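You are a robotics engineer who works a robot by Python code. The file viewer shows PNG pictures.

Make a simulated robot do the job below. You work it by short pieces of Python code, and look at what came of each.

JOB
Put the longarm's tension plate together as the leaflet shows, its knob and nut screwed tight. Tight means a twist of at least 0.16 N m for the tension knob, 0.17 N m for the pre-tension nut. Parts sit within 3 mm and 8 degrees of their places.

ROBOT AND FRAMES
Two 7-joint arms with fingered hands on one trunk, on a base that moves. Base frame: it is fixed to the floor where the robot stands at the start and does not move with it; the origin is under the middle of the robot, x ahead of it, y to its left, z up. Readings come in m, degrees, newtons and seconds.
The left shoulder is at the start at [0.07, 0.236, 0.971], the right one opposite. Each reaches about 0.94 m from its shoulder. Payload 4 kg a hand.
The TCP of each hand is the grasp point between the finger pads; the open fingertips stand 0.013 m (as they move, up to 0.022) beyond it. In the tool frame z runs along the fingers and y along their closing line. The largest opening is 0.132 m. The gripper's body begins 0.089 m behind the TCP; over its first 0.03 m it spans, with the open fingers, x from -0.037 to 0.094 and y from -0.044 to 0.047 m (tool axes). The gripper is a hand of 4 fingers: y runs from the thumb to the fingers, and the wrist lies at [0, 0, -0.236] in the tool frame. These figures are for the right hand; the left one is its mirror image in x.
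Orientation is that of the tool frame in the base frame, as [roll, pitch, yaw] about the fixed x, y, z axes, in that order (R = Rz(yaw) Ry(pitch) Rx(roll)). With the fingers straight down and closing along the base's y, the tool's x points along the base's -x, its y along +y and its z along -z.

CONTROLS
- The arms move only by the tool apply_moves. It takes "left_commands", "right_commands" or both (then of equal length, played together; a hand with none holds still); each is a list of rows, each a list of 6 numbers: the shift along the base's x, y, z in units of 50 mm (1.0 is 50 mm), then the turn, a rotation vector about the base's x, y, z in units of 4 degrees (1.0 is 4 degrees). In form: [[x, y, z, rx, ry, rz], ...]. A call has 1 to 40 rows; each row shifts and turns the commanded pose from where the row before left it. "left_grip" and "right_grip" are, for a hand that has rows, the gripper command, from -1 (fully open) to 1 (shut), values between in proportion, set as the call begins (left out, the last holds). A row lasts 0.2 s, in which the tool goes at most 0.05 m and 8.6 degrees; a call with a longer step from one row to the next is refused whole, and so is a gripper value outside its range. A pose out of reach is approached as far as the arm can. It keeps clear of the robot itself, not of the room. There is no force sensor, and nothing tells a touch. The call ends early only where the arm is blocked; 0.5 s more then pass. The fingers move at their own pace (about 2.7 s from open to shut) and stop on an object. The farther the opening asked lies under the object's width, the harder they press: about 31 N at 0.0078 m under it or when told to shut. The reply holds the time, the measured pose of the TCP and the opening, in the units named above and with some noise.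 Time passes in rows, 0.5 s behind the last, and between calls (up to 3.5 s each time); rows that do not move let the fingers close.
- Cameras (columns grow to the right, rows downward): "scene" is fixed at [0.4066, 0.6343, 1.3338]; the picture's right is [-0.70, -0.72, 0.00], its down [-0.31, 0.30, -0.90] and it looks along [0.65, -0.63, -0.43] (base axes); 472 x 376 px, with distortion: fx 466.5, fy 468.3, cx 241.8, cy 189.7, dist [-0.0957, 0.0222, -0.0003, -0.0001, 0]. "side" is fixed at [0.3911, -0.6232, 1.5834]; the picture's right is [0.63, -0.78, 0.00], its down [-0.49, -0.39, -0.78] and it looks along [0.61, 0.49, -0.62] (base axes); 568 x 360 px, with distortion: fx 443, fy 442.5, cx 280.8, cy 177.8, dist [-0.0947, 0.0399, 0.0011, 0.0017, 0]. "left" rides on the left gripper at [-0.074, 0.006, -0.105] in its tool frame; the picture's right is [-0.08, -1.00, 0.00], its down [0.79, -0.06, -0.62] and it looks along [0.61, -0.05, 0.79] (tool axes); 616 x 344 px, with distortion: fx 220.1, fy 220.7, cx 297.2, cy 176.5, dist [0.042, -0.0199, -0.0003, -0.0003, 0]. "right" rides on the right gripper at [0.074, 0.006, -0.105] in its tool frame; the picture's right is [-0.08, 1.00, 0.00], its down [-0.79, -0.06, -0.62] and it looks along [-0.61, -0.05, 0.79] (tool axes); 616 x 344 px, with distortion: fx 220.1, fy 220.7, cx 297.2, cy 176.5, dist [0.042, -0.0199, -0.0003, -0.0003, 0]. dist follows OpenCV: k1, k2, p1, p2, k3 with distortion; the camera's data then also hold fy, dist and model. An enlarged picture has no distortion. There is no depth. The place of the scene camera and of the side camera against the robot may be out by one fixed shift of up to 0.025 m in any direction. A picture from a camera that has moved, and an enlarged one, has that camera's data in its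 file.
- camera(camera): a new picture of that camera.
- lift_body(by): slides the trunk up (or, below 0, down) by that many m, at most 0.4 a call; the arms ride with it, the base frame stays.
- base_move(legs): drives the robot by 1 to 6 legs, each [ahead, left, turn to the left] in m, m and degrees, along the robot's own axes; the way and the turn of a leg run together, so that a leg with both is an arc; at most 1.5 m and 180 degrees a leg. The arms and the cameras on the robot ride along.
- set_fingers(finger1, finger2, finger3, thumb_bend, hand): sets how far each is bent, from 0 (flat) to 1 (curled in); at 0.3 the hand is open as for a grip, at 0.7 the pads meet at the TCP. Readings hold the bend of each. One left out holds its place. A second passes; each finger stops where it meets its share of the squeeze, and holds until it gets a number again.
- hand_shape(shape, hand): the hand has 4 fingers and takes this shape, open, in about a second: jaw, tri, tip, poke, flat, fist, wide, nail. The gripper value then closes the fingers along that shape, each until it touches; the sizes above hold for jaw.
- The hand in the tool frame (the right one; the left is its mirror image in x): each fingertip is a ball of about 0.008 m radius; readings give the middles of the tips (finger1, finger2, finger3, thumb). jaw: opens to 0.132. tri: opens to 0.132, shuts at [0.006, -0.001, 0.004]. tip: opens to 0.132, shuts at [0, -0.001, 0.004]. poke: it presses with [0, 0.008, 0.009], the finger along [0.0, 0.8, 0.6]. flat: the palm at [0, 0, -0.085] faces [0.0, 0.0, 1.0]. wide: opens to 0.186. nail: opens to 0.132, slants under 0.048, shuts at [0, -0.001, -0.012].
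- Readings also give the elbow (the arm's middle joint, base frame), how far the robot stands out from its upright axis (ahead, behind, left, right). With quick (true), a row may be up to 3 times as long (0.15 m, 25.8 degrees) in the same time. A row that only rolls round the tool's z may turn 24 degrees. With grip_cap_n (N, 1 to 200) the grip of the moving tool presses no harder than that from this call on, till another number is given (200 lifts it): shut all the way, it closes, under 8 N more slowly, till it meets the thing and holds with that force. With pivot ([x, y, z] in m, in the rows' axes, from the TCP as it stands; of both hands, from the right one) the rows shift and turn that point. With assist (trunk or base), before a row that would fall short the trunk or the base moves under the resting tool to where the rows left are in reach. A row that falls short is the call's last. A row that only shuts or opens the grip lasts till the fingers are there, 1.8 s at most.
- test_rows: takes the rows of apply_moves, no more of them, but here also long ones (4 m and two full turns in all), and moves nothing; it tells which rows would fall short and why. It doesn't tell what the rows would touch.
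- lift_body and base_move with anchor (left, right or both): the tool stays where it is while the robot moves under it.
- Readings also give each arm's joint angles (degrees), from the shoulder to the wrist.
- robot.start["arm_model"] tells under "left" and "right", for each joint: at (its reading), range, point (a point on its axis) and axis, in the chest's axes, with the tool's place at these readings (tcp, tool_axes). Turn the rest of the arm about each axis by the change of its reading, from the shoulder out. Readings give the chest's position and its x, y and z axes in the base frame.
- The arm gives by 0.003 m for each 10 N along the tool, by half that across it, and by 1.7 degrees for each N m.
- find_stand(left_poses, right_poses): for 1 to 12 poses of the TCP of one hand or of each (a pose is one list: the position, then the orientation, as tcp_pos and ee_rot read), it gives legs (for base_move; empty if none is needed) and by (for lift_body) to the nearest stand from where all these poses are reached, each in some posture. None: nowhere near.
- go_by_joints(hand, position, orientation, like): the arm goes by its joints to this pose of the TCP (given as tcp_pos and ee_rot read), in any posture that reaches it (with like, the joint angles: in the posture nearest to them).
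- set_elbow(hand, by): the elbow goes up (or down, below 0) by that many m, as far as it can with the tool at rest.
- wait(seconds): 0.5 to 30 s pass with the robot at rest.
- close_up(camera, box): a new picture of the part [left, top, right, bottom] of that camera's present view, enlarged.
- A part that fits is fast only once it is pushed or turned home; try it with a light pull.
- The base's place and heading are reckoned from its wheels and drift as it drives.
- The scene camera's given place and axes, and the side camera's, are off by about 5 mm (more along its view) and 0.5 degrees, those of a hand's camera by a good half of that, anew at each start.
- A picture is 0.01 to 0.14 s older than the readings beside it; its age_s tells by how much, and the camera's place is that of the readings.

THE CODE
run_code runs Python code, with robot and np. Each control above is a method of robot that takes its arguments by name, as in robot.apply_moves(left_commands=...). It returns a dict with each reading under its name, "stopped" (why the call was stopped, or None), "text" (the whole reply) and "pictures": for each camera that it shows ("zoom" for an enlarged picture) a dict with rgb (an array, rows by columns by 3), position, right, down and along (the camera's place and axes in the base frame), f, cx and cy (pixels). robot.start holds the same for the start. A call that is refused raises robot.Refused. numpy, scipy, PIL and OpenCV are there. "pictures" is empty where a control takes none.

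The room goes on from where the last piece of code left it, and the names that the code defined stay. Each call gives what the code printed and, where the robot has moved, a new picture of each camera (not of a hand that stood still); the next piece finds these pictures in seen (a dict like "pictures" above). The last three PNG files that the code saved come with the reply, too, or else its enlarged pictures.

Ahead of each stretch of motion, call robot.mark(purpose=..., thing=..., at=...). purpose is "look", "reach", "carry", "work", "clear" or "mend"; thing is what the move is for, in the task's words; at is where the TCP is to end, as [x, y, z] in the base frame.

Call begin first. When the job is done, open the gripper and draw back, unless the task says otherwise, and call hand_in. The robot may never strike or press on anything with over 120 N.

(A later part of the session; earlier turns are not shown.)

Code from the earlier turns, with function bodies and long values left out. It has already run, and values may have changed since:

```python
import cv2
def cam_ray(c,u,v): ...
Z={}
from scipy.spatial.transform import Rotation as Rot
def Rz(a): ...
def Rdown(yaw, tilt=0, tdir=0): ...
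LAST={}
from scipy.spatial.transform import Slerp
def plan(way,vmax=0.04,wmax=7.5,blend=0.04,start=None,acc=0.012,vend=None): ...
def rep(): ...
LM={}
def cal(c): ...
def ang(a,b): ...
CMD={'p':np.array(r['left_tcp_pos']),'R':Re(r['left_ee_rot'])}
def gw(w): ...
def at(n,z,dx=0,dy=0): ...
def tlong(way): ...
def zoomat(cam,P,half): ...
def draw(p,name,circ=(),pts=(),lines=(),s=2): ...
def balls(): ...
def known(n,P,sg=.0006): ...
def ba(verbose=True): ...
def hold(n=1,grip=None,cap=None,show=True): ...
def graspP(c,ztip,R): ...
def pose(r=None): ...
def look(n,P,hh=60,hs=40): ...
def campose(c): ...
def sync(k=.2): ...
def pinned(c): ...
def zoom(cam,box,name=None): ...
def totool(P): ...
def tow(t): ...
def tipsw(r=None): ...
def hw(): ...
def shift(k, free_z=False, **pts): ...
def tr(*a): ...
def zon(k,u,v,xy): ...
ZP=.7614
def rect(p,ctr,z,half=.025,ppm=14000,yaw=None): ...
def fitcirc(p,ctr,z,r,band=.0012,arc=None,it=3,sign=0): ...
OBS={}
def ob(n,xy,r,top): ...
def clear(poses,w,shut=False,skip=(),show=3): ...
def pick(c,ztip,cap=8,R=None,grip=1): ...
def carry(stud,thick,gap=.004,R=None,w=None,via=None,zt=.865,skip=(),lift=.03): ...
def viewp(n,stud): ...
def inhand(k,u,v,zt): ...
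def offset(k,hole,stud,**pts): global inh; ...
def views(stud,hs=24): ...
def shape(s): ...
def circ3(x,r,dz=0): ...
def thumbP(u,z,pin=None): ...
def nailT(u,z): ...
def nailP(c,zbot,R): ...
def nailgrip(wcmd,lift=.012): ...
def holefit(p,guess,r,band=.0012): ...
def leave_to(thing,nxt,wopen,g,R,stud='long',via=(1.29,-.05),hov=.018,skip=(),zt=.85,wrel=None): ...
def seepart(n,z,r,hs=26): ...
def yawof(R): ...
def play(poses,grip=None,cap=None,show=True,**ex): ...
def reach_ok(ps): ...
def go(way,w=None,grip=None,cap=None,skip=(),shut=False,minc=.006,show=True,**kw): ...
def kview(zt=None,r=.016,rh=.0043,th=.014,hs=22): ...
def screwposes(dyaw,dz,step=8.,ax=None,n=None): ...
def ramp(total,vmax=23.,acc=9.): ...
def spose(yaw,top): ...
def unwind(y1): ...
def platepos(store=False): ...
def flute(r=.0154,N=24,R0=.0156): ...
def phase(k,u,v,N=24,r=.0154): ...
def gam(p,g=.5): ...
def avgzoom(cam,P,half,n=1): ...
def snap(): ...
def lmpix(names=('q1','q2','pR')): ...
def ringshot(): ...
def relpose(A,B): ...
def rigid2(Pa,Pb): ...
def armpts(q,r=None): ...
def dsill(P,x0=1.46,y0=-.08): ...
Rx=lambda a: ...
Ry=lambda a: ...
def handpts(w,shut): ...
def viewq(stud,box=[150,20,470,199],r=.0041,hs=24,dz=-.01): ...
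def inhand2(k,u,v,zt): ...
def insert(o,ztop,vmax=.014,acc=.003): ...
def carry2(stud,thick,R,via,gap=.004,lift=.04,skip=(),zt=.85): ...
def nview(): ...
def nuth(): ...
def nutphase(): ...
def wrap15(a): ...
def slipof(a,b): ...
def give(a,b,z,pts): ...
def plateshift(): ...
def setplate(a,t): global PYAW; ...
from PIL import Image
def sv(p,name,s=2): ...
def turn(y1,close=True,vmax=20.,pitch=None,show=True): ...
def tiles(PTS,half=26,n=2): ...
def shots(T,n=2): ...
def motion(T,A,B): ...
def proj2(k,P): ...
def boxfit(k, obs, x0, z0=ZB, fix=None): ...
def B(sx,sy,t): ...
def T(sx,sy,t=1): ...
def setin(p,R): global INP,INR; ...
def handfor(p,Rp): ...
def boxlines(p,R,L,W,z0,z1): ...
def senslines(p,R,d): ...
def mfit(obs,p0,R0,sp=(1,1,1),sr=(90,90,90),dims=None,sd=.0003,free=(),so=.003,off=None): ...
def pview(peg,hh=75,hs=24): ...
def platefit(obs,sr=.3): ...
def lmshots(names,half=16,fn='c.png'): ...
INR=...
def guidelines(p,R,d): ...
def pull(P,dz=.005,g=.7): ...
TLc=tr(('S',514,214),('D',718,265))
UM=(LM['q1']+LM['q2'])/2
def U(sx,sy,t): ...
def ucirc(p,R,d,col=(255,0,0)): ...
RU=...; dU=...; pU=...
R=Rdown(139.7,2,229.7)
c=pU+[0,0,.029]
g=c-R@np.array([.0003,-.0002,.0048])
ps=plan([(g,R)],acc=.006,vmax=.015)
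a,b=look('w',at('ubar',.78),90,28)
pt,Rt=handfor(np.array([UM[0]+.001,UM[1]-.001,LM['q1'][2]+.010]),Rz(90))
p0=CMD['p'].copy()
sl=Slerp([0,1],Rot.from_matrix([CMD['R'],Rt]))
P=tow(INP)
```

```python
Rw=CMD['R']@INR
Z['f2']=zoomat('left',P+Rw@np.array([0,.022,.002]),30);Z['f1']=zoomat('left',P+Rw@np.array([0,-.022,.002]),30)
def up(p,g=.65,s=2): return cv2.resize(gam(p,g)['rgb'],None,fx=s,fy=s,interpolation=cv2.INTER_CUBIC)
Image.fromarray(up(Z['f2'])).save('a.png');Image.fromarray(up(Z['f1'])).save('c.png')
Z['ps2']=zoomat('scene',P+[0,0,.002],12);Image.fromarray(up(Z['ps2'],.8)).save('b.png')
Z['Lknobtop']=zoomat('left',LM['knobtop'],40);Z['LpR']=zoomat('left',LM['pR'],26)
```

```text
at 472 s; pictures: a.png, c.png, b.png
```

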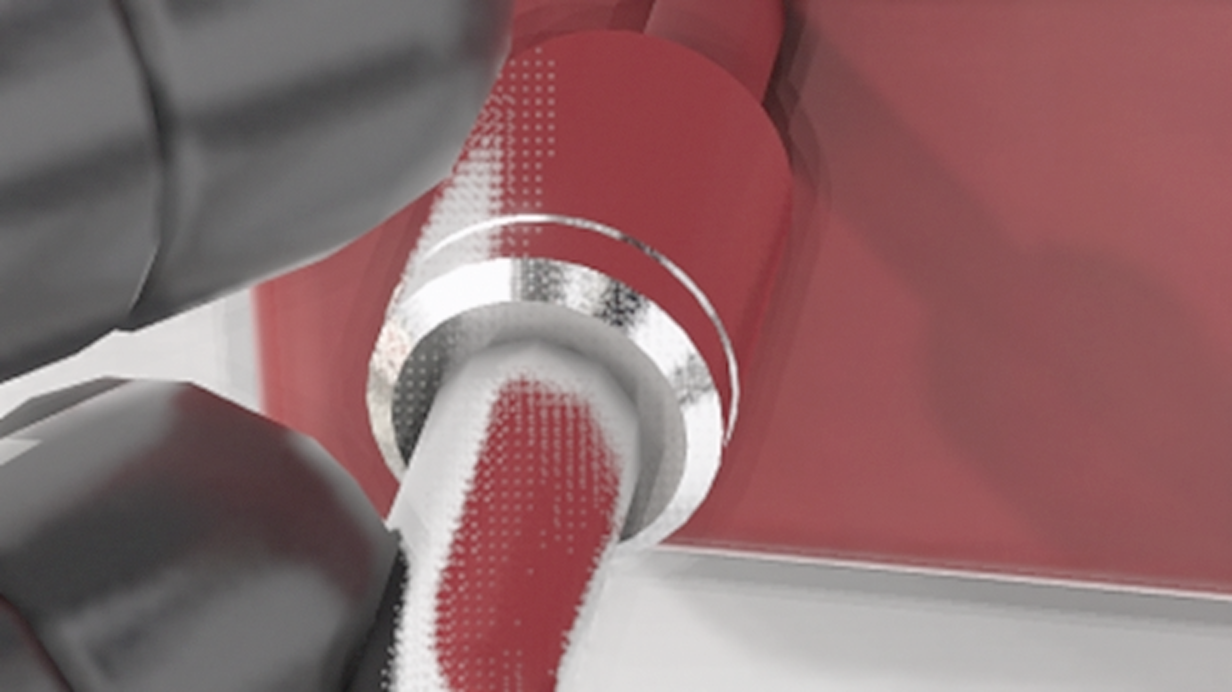

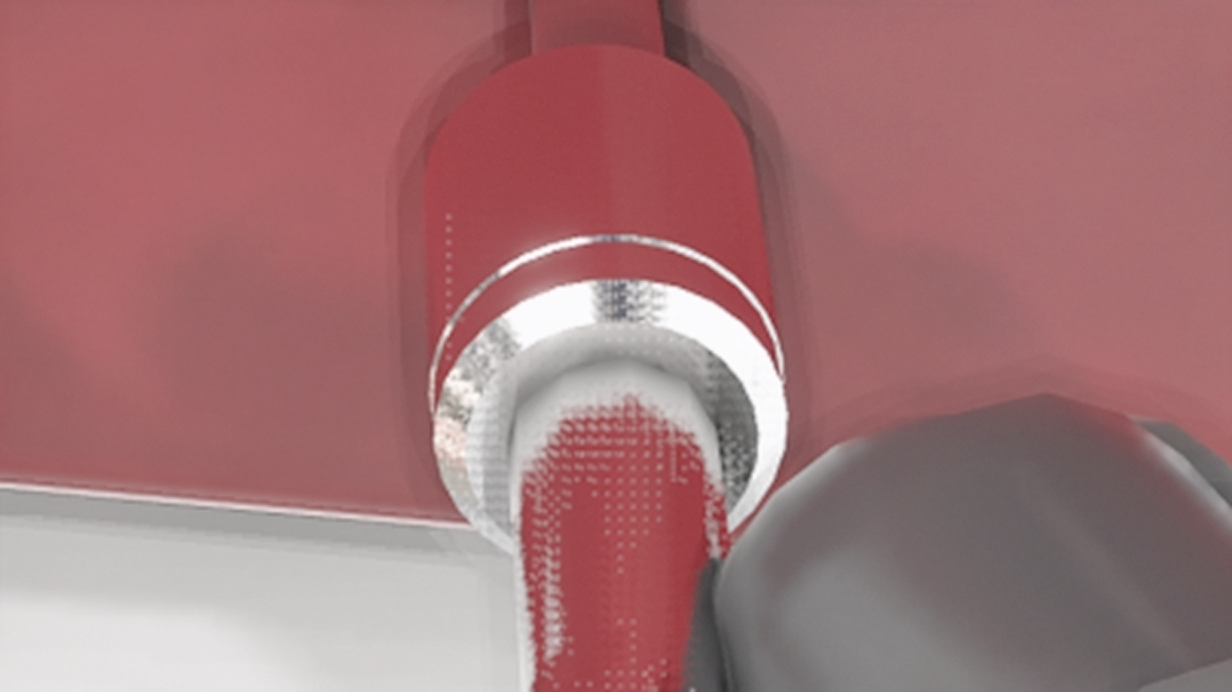

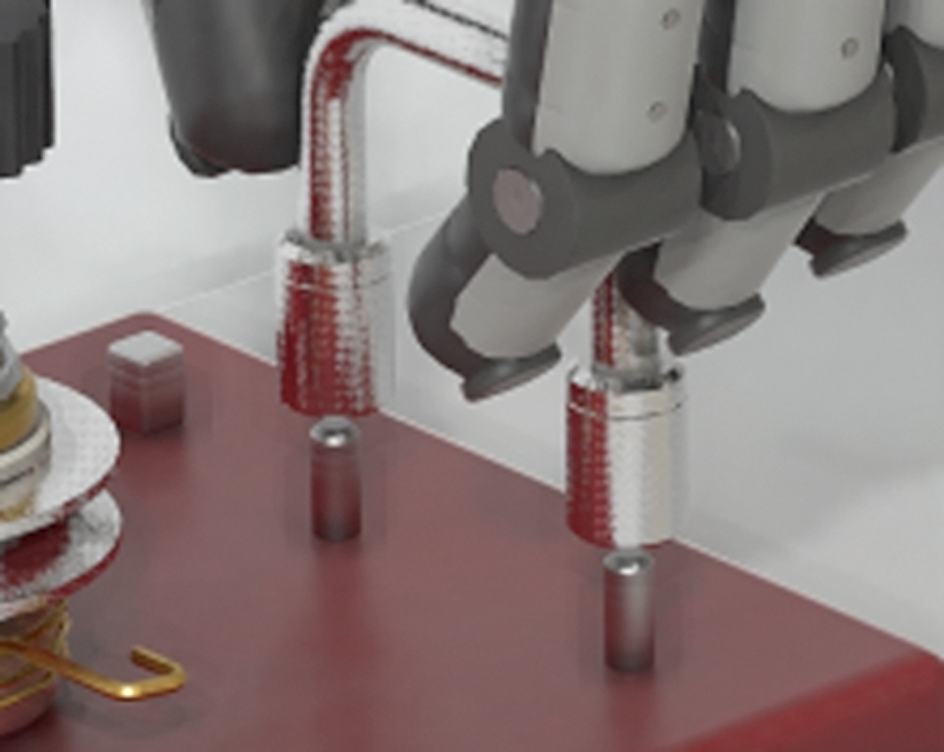

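```python
oh=[('f2',U(0,1,1),545,408),('f1',U(0,-1,1),611,429),('f2',U(1,1,0),634,31),('f1',U(1,-1,0),600,44),('ph',U(0,0,2),592,496)]
p2,R2,_=mfit(oh,tow(INP),CMD['R']@INR,sp=(1,1,.001),sr=(3,3,3),dims=dU,sd=.00005)
F,FR=platefit([('ph',at('q2',ZP,0,.0025),445,147,2),('ph',at('q1',ZP,0,.0025),822,181,2),('ph',LM['pR'],1113,291,2)])
for q,sy in (('q1',-1),('q2',1)):print(q,((p2+R2@np.array([0,sy*.02195,0])-F(LM[q]))*1e3).round(2))
o=UM-F(UM);draw(Z['ps2'],'b.png',lines=ucirc(p2+o+[-.0005,.0002,0],R2,dU),pts=[LM['q1']+[-.0005,.0002,0],LM['q2']+[-.0005,.0002,0]])
draw(gam(Z['ph'],.7),'a.png',lines=ucirc(p2,R2,dU))
```

```text
pos [ 1.3655 -0.2013  0.7812] yaw 89.0 lean xy [1.  0.9] dims [43.9  6.  15.9 44.9] sig [0.07 0.17 0.31 0.25 0.19 0.15] rms 4.26 {}
shift mm [ 2.23 -1.09  4.08] rot [-0.03  0.02  0.18] res mm [0.07 0.21 0.16]
q1 [-1.2   0.    4.59]
q2 [-1.24  1.02  5.31]
at 472 s; pictures: b.png, a.png
```

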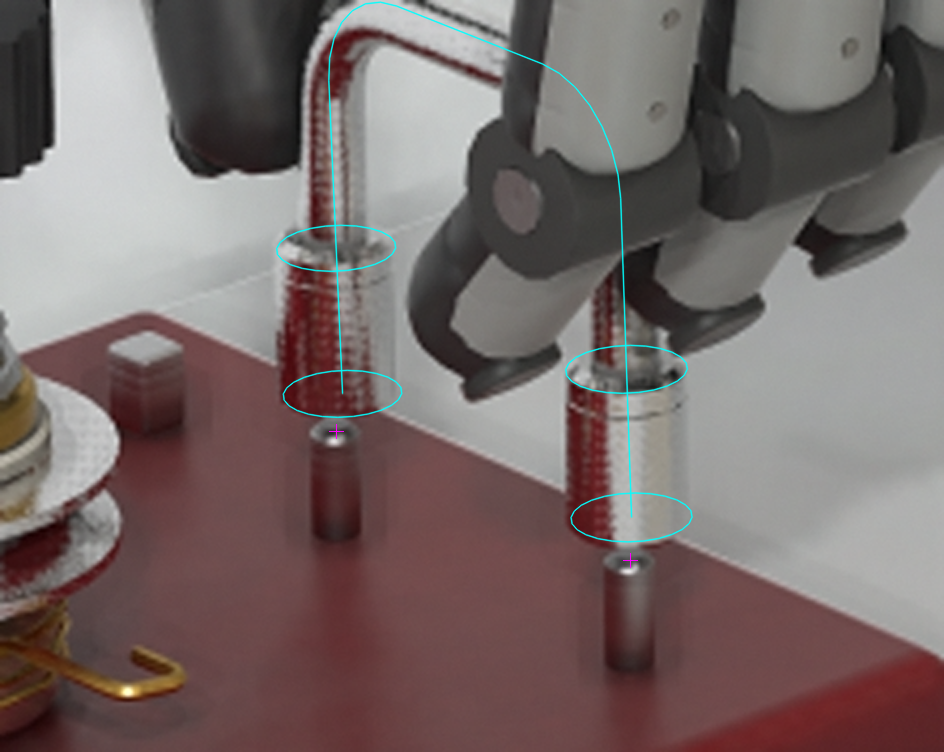

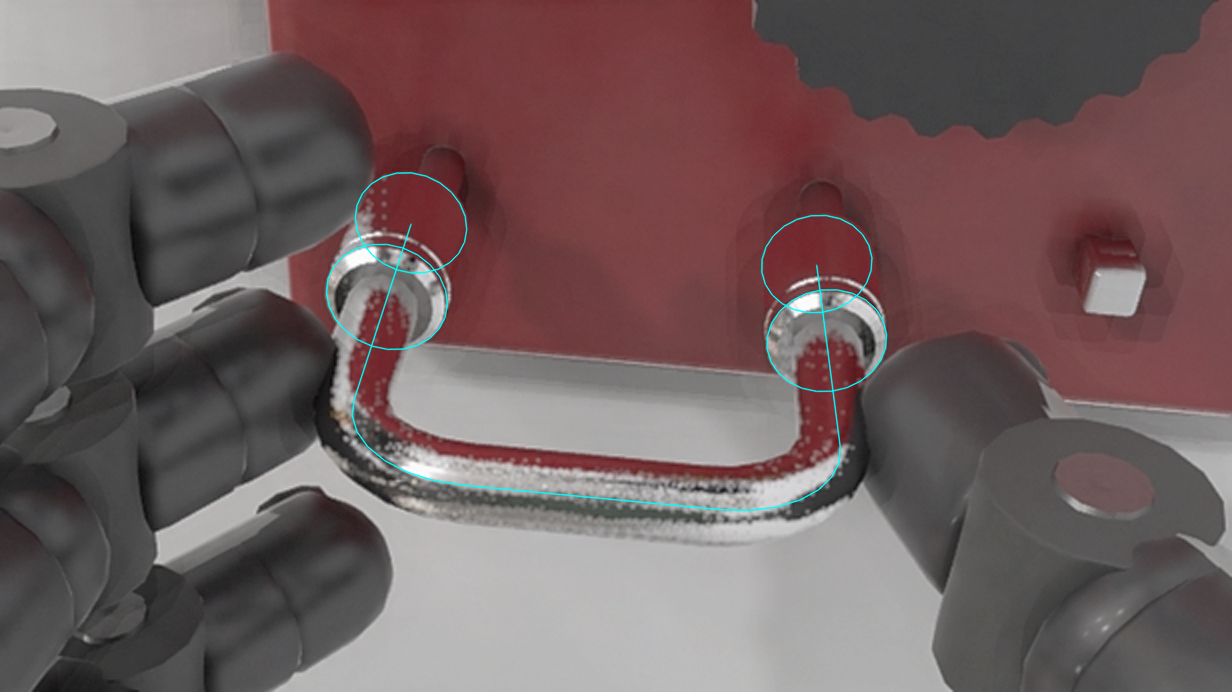

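```python
def azi(k,*uv):
    a=[]
    for u,v in uv:
        o,d=cam_ray(cal(Z[k]),(u+.5)/2-.5,(v+.5)/2-.5);a.append(np.arctan2(d[1],d[0]))
    return o,np.mean(a),abs(a[0]-a[1])
def offs(P,pairs):
    A=[];b=[]
    for k,pin,part in pairs:
        o,a0,w0=azi(k,*pin);o,a1,w1=azi(k,*part);L=np.linalg.norm(P[:2]-o[:2]);A.append([-np.sin(a0),np.cos(a0)]);b.append((a1-a0)*L*1e3)
        print(k,'normal',np.round(A[-1],2),'off',round(b[-1],2),'widths',round(w0*L*1e3,2),round(w1*L*1e3,2))
    return np.linalg.lstsq(np.array(A),np.array(b),rcond=None)[0].round(2)
print(offs(F(LM['q1']),[('f1',[(531,30),(661,30)],[(425,180),(757,180)]),('ps2',[(311,480),(360,480)],[(279,385),(395,385)])]))
print(offs(F(LM['q2']),[('f2',[(651,18),(776,55)],[(455,163),(786,215)]),('ps2',[(604,610),(654,610)],[(567,510),(688,510)])]))
```

```text
f1 normal [0.97 0.24] off -0.78 widths 4.98 12.06
ps2 normal [0.66 0.76] off -0.34 widths 4.95 11.68
[-0.88  0.32]
f2 normal [ 0.96 -0.29] off -1.31 widths 4.91 11.62
ps2 normal [0.67 0.74] off 0.05 widths 4.95 11.94
[-1.06  1.03]
at 472 s; pictures: none, as the robot has not moved
```

```python
p2=F(UM)+np.array([-.00105,.0006,.0048]);R2=Rot.from_rotvec(np.radians([-.6,.7,0])).as_matrix()@Rz(89.15);setin(p2,R2)
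pt,Rt=handfor(F(UM)+[0,0,.0008],FR@Rz(90.1))
robot.mark(purpose='work',thing='U-bar',at=(pt-[0,0,.015]).round(4).tolist())
ps=plan([(pt,Rt)],acc=.003,vmax=.003,wmax=3)+[(pt-[0,0,z],Rt) for z in (.0017,.004,.007,.010,.0125,.0142,.015)];assert reach_ok(ps);play(ps)
P=tow(INP);Z['ph']=zoomat('left',P+[0,0,.012],90);Z['ps']=zoomat('scene',P+[0,0,.015],20)
draw(gam(Z['ph'],.7),'a.png',lines=ucirc(P,CMD['R']@INR,dU),pts=[F(LM['pR'])]);draw(gam(Z['ps'],.8),'b.png',lines=ucirc(np.array([UM[0]-.0005,UM[1]+.0002,ZP]),Rz(90.1),dU))
```

```text
in hand [-0.0002 -0.0004  0.0344] axes [[-1.0, -0.015, -0.008], [-0.015, 0.999, 0.029], [0.007, 0.029, -1.0]]
t 474.1 tcp [ 1.3678 -0.2034  0.795 ] err mm [ 0.4 -1.2 -1.4] rot err [-0.   0.3 -0.4] w 0.0428 q [-34.0, 135.0, -27.0, 82.0, -22.0, 45.0, -16.0] elbow [ 1.1  -0.17  1.26] chest z 1.0809
  tips [[-0.0229, 0.0291, 0.0044], [-0.0003, 0.0317, 0.0057], [0.0231, 0.0279, 0.0054], [-0.0002, -0.0314, 0.0047]]
at 474 s; pictures: scene, left, side, a.png, b.png
```

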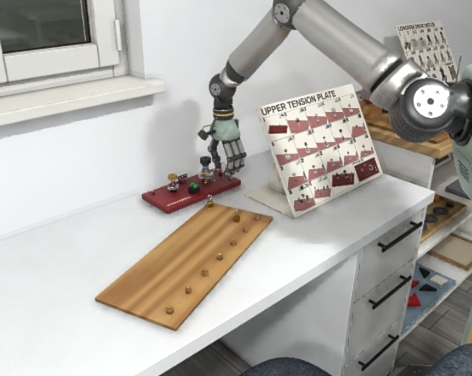

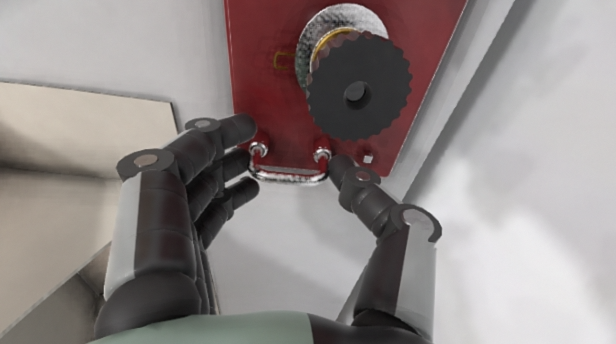

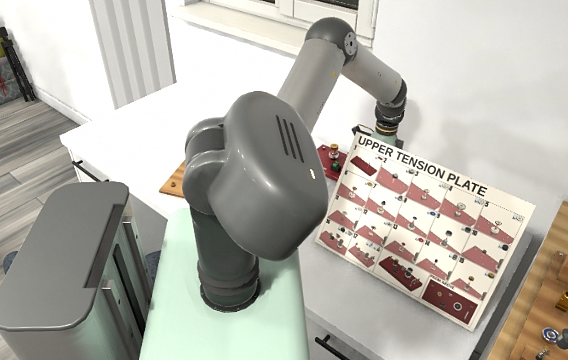

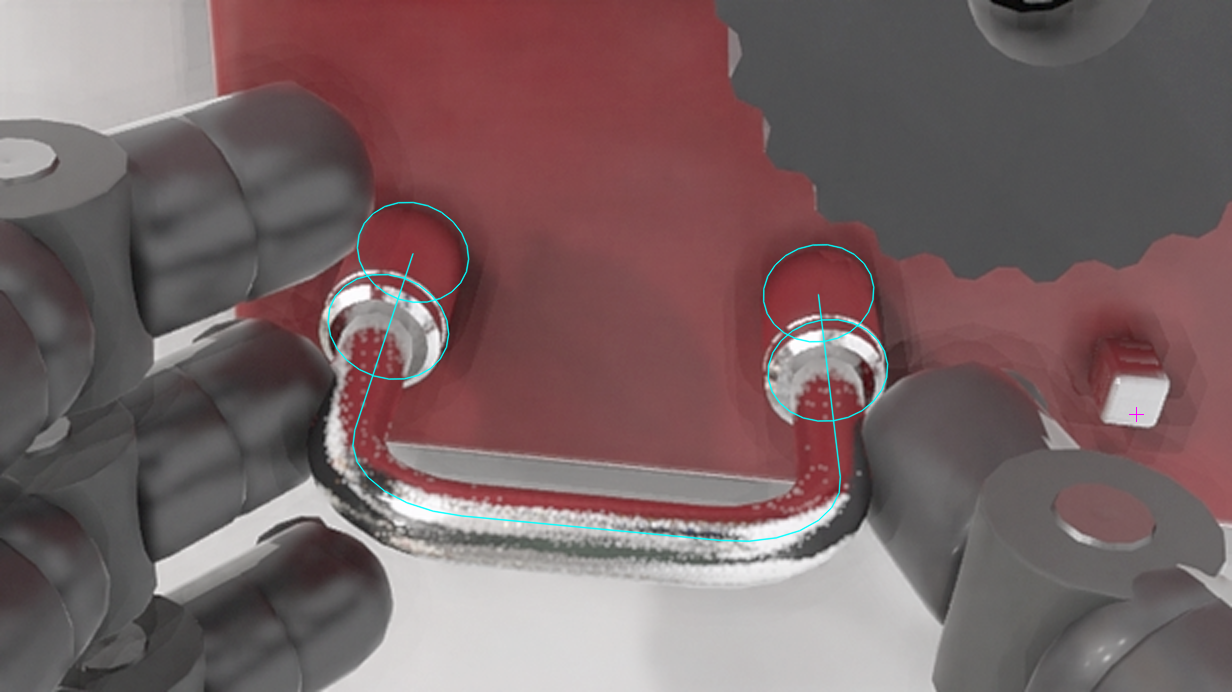

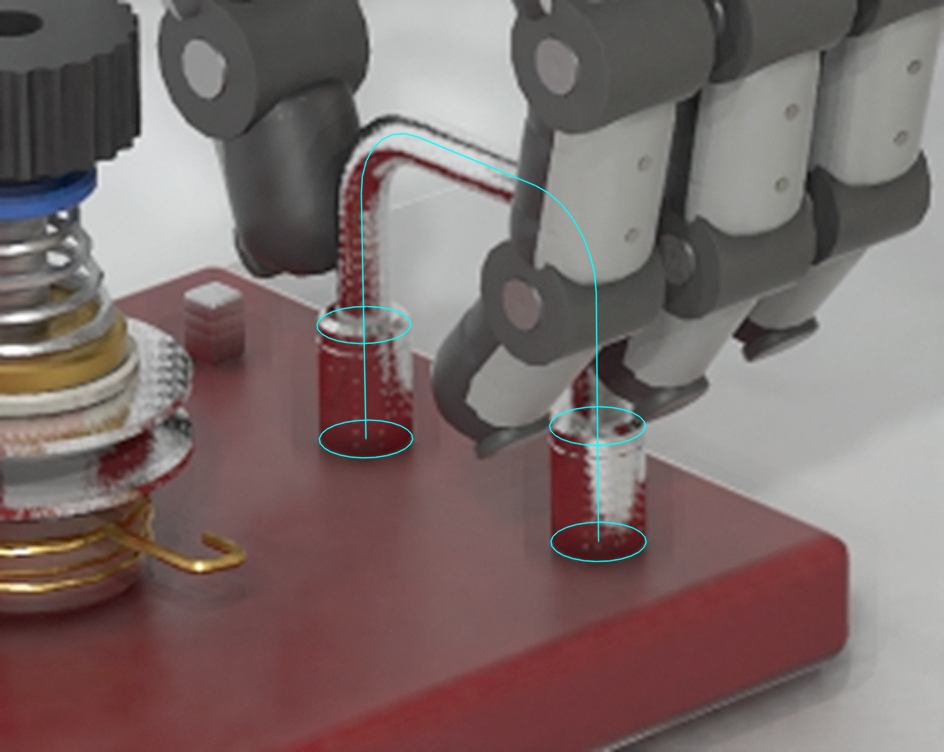

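```python
pull(np.array([UM[0],UM[1],.78]),dz=.004)
P=tow(INP);Z['ph']=zoomat('left',P+[0,0,.012],90);draw(gam(Z['ph'],.7),'a.png',lines=ucirc(P,CMD['R']@INR,dU),pts=[F(LM['pR'])])
```

```text
t 474.9 tcp [ 1.3668 -0.2017  0.7968] err mm [-0.6  0.5 -3.6] rot err [-0.   0.2 -0.3] w 0.0428 q [-34.0, 135.0, -28.0, 83.0, -22.0, 45.0, -16.0] elbow [ 1.1  -0.17  1.26] chest z 1.0808
  tips [[-0.0229, 0.0291, 0.0044], [-0.0003, 0.0317, 0.0057], [0.0231, 0.0279, 0.0054], [-0.0002, -0.0314, 0.0047]]
at 475 s; pictures: scene, side, b.png, a.png
```

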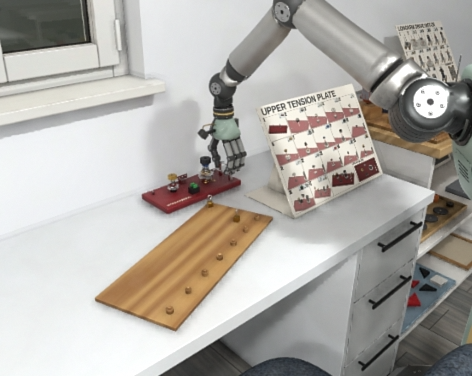

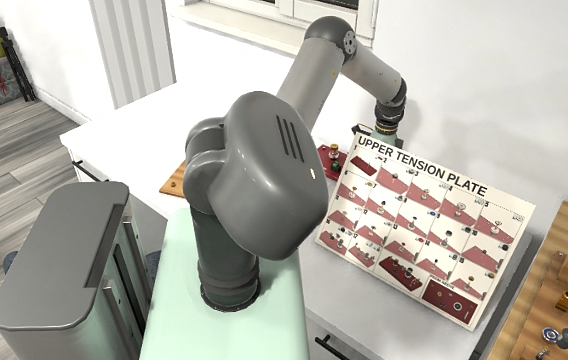

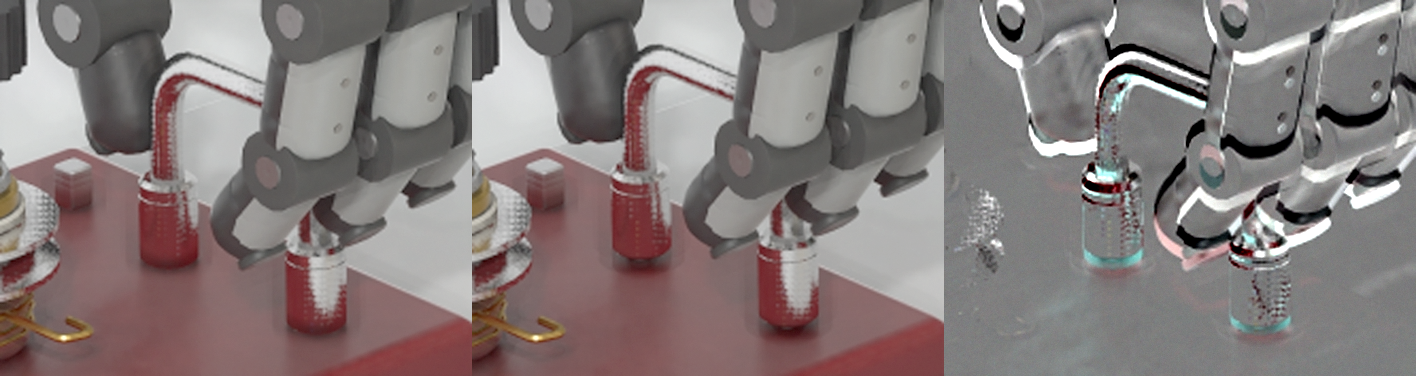

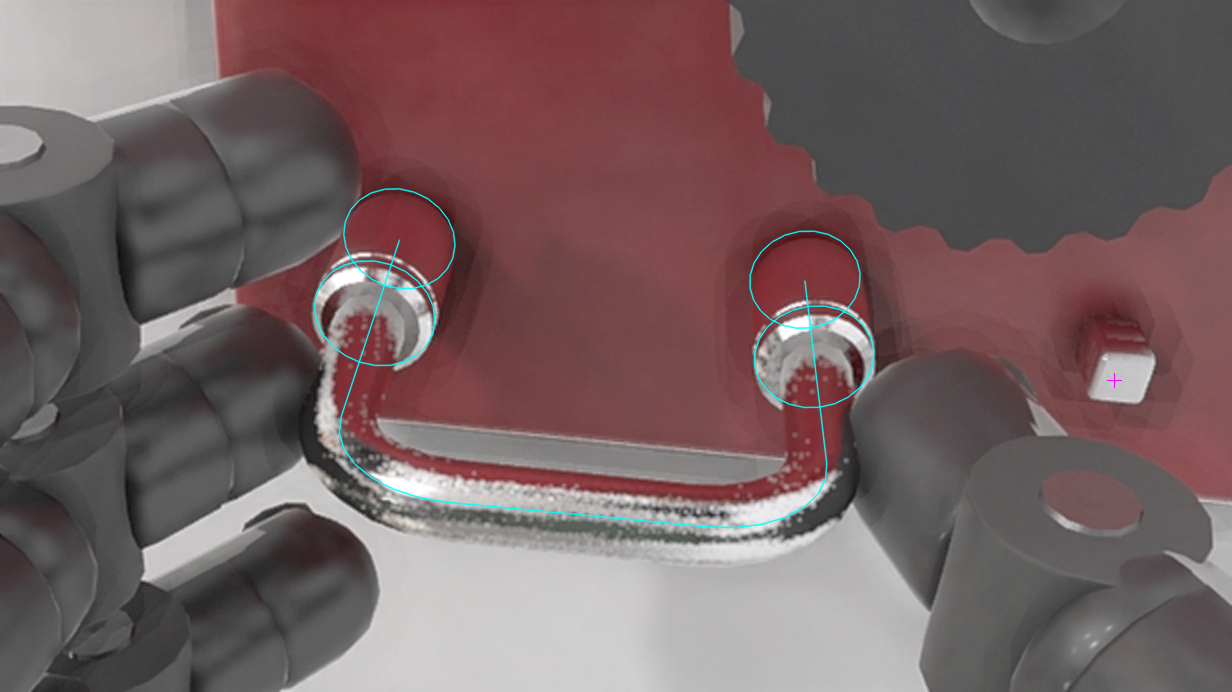

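```python
robot.mark(purpose='mend',thing='U-bar',at=(CMD['p']+[0,0,.0125]).round(4).tolist())
p0=CMD['p'].copy();play([(p0+[0,0,z],CMD['R']) for z in (.003,.008,.0115,.0125)],show=False)
hold(2,grip=gw(.040),cap=24)
def ushots():
    global P,Rw
    P=tow(INP);Rw=CMD['R']@INR;Z['ph']=zoomat('left',P+[0,0,.012],90)
    Z['f2']=zoomat('left',P+Rw@np.array([0,.022,-.003]),36);Z['f1']=zoomat('left',P+Rw@np.array([0,-.022,-.003]),36)
    draw(gam(Z['ph'],.7),'a.png',lines=ucirc(P,Rw,dU),pts=[F(LM['pR'])])
    Image.fromarray(np.vstack([up(Z['f2']),up(Z['f1'])])).save('c.png')
    Z['ps2']=zoomat('scene',P+[0,0,.002],12);Image.fromarray(up(Z['ps2'],.8)).save('b.png')
ushots()
```

```text
t 477.0 tcp [ 1.368  -0.2017  0.8097] err mm [ 0.6  0.5 -3.2] rot err [-0.   0.2 -0.4] w 0.0397 q [-32.0, 136.0, -28.0, 83.0, -23.0, 46.0, -16.0] elbow [ 1.09 -0.18  1.27] chest z 1.0808
  tips [[-0.0225, 0.0245, 0.0054], [0.0001, 0.0334, 0.0054], [0.0225, 0.0253, 0.0054], [-0.0001, -0.0303, 0.0041]]
at 477 s; pictures: scene, left, side, a.png, c.png, b.png
```

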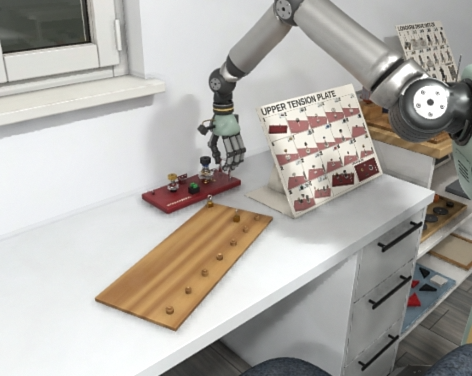

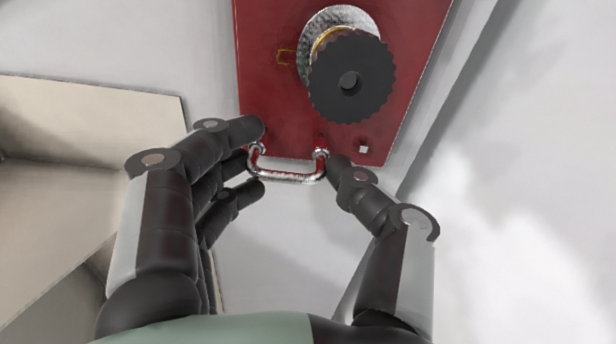

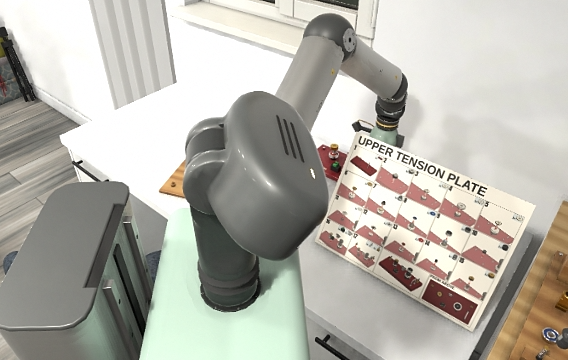

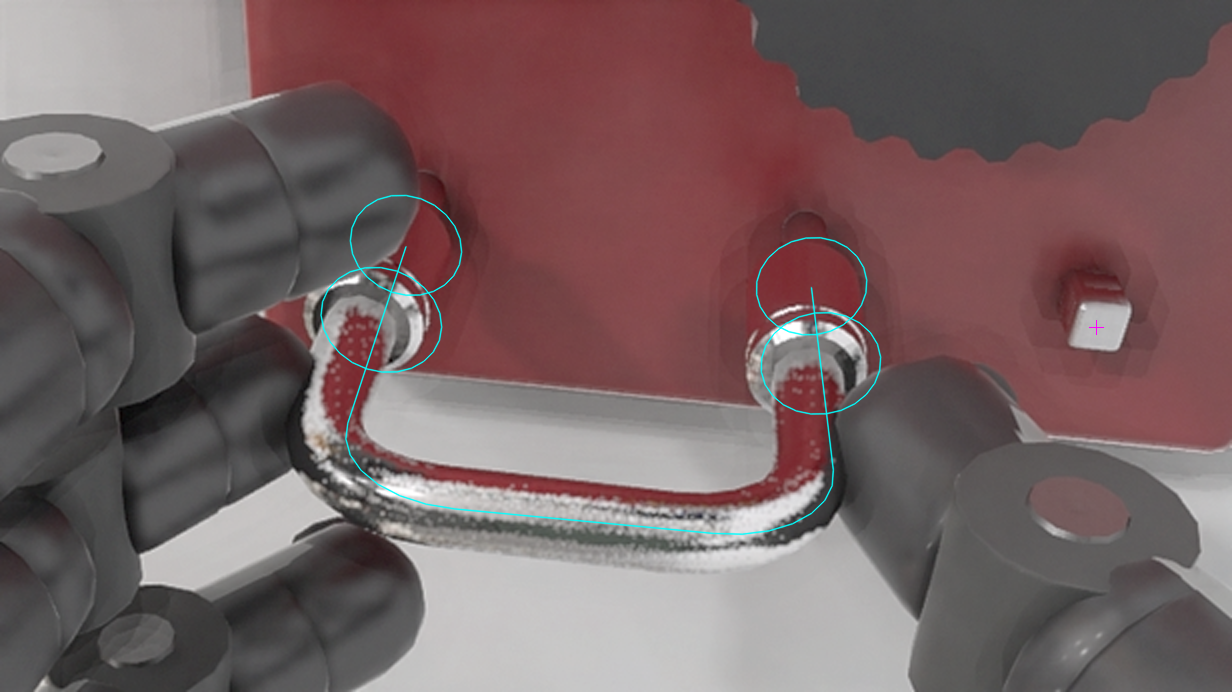

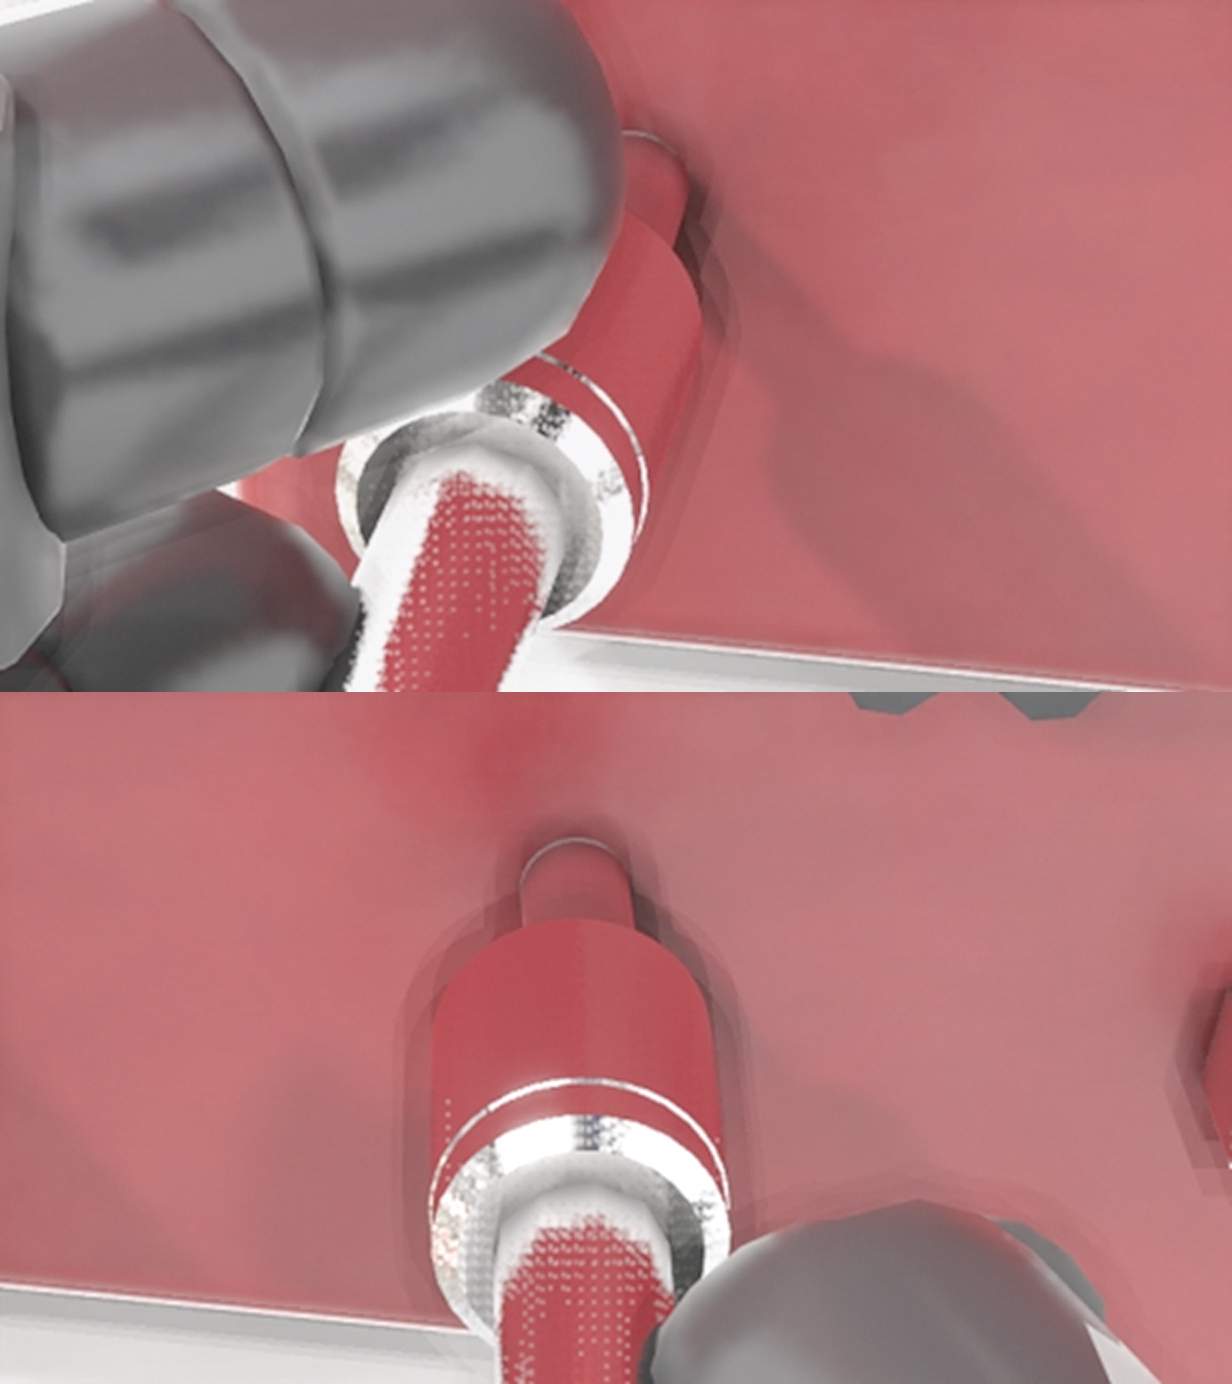

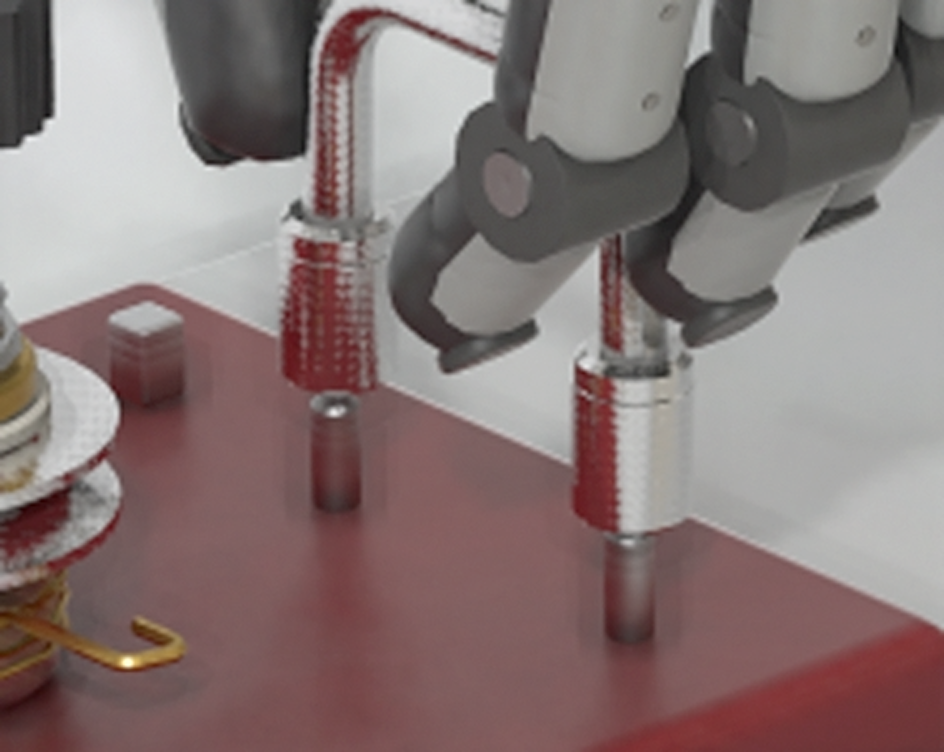

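```python
print(offs(F(LM['q1']),[('f1',[(521,208),(632,208)],[(431,348),(712,348)]),('ps2',[(311,450),(360,450)],[(282,355),(398,355)])]))
print(offs(F(LM['q2']),[('ps2',[(604,590),(654,590)],[(573,500),(693,500)])]))
F,FR=platefit([('f2',at('q2',ZP,0,.0025),637,131,2),('f1',at('q1',ZP,0,.0025),579,146,2),('ph',LM['pR'],1100,326,2)])
o=UM-F(UM)+[-.0005,.0002,0]
oh=[('f2',U(0,1,1),484.5,503),('f1',U(0,-1,1),581,549),('f1',U(1,-1,0),578,225),('ph',U(0,0,2),564,523)]
os_=[('ps2',U(0,-1,0),340,368),('ps2',U(0,1,0),633,511),('ps2',U(0,-1,1),339,220),('ps2',U(0,1,1),632,362)]
p2,R2,_=mfit(oh+os_,tow(INP),CMD['R']@INR,sr=(3,3,3),dims=dU,sd=.00005,off={'ps2':o},free=('ps2',),so=.0003)
for q,sy in (('q1',-1),('q2',1)):print(q,((p2+R2@np.array([0,sy*.02195,0])-F(LM[q]))*1e3).round(2))
draw(Z['ps2'],'b.png',lines=ucirc(p2+o,R2,dU))
draw(gam(Z['ph'],.7),'a.png',lines=ucirc(p2,R2,dU))
```

```text
f1 normal [0.96 0.27] off -0.98 widths 5.03 12.01
ps2 normal [0.66 0.76] off -0.64 widths 4.95 11.68
[-1.04  0.05]
ps2 normal [0.67 0.74] off -0.48 widths 4.95 11.85
[-0.32 -0.35]
shift mm [ 2.22 -0.67  4.44] rot [-0.03 -0.04  0.12] res mm [0.12 0.31 0.2 ]
pos [ 1.3655 -0.2014  0.78  ] yaw 89.6 lean xy [-0.8  0.2] dims [43.9  6.  15.9 44.9] sig [0.06 0.13 0.22 0.25 0.23 0.15] rms 3.08 {'ps2': array([0.3, 0.4, 0. ])}
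q1 [-1.29 -0.33  3.68]
q2 [-1.34  0.19  3.11]
at 477 s; pictures: b.png, a.png
```

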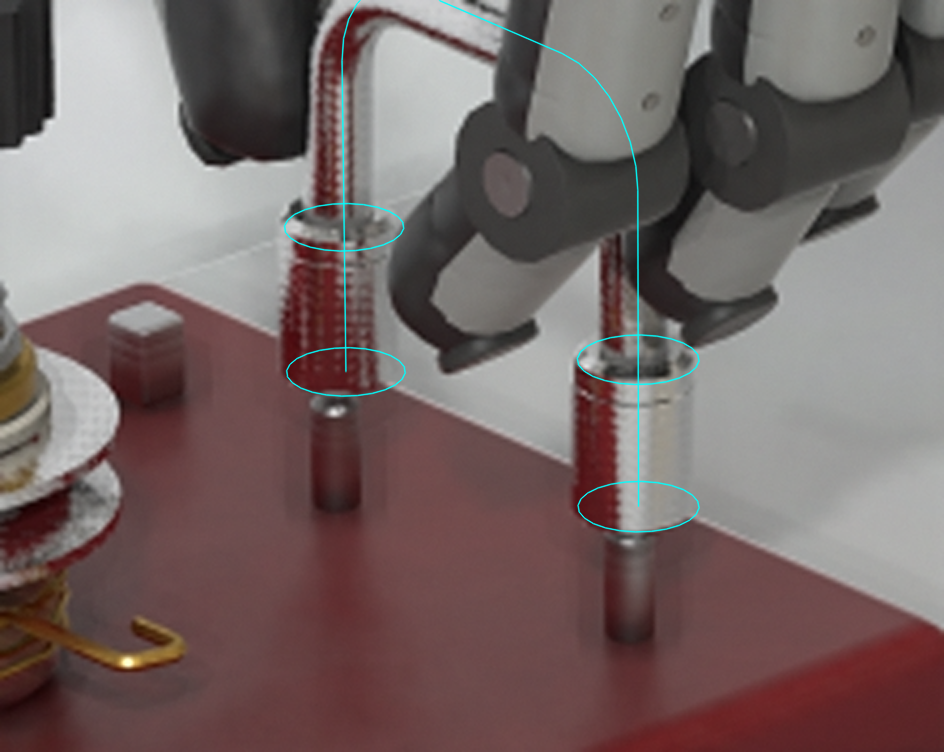

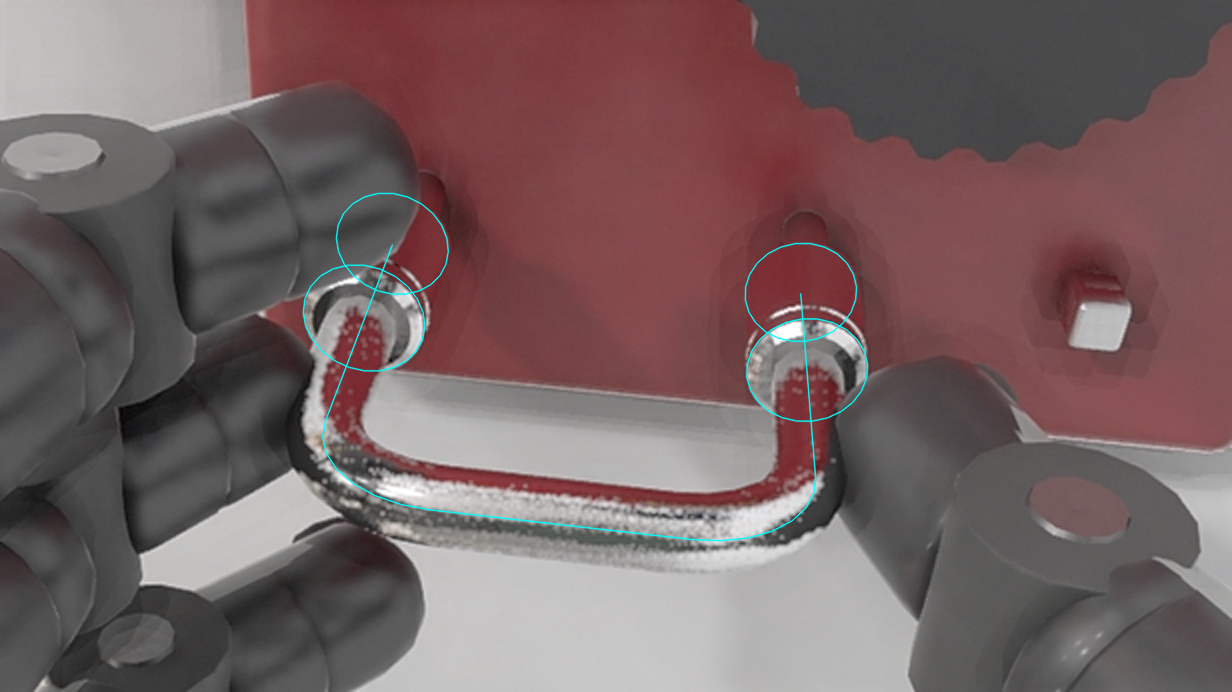

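```python
p2=F(UM)+np.array([-.00115,.00015,.0034]);R2=Rot.from_rotvec(np.radians([-.2,-1.3,0])).as_matrix()@Rz(89.6);setin(p2,R2)
pt,Rt=handfor(F(UM)+[0,0,.0008],FR@Rz(90.1))
robot.mark(purpose='mend',thing='U-bar',at=(pt-[0,0,.0185]).round(4).tolist())
ps=plan([(pt,Rt)],acc=.003,vmax=.003,wmax=3)+[(pt-[0,0,z],Rt) for z in (.0017,.004,.007,.0105,.0135,.016,.0177,.0185)];assert reach_ok(ps);play(ps)
P=tow(INP);Z['ph']=zoomat('left',P+[0,0,.012],90);Z['ps']=zoomat('scene',P+[0,0,.018],20)
draw(gam(Z['ph'],.7),'a.png',lines=ucirc(P,CMD['R']@INR,dU),pts=[F(LM['pR'])]);draw(gam(Z['ps'],.8),'b.png',lines=ucirc(np.array([UM[0]-.0005,UM[1]+.0002,ZP]),Rz(90.1),dU))
```

```text
in hand [-0.0008  0.0007  0.033 ] axes [[-1.0, -0.027, -0.011], [-0.027, 0.998, 0.052], [0.01, 0.053, -0.999]]
t 479.5 tcp [ 1.3681 -0.2038  0.792 ] err mm [-1.2 -1.4  0.2] rot err [-0.2 -0.2 -0.1] w 0.0413 q [-36.0, 135.0, -26.0, 81.0, -22.0, 46.0, -15.0] elbow [ 1.1  -0.18  1.25] chest z 1.0796
  tips [[-0.0226, 0.0261, 0.0048], [0.0001, 0.0334, 0.0054], [0.023, 0.0258, 0.0044], [-0.0001, -0.0303, 0.0041]]
at 480 s; pictures: scene, left, side, a.png, b.png
```

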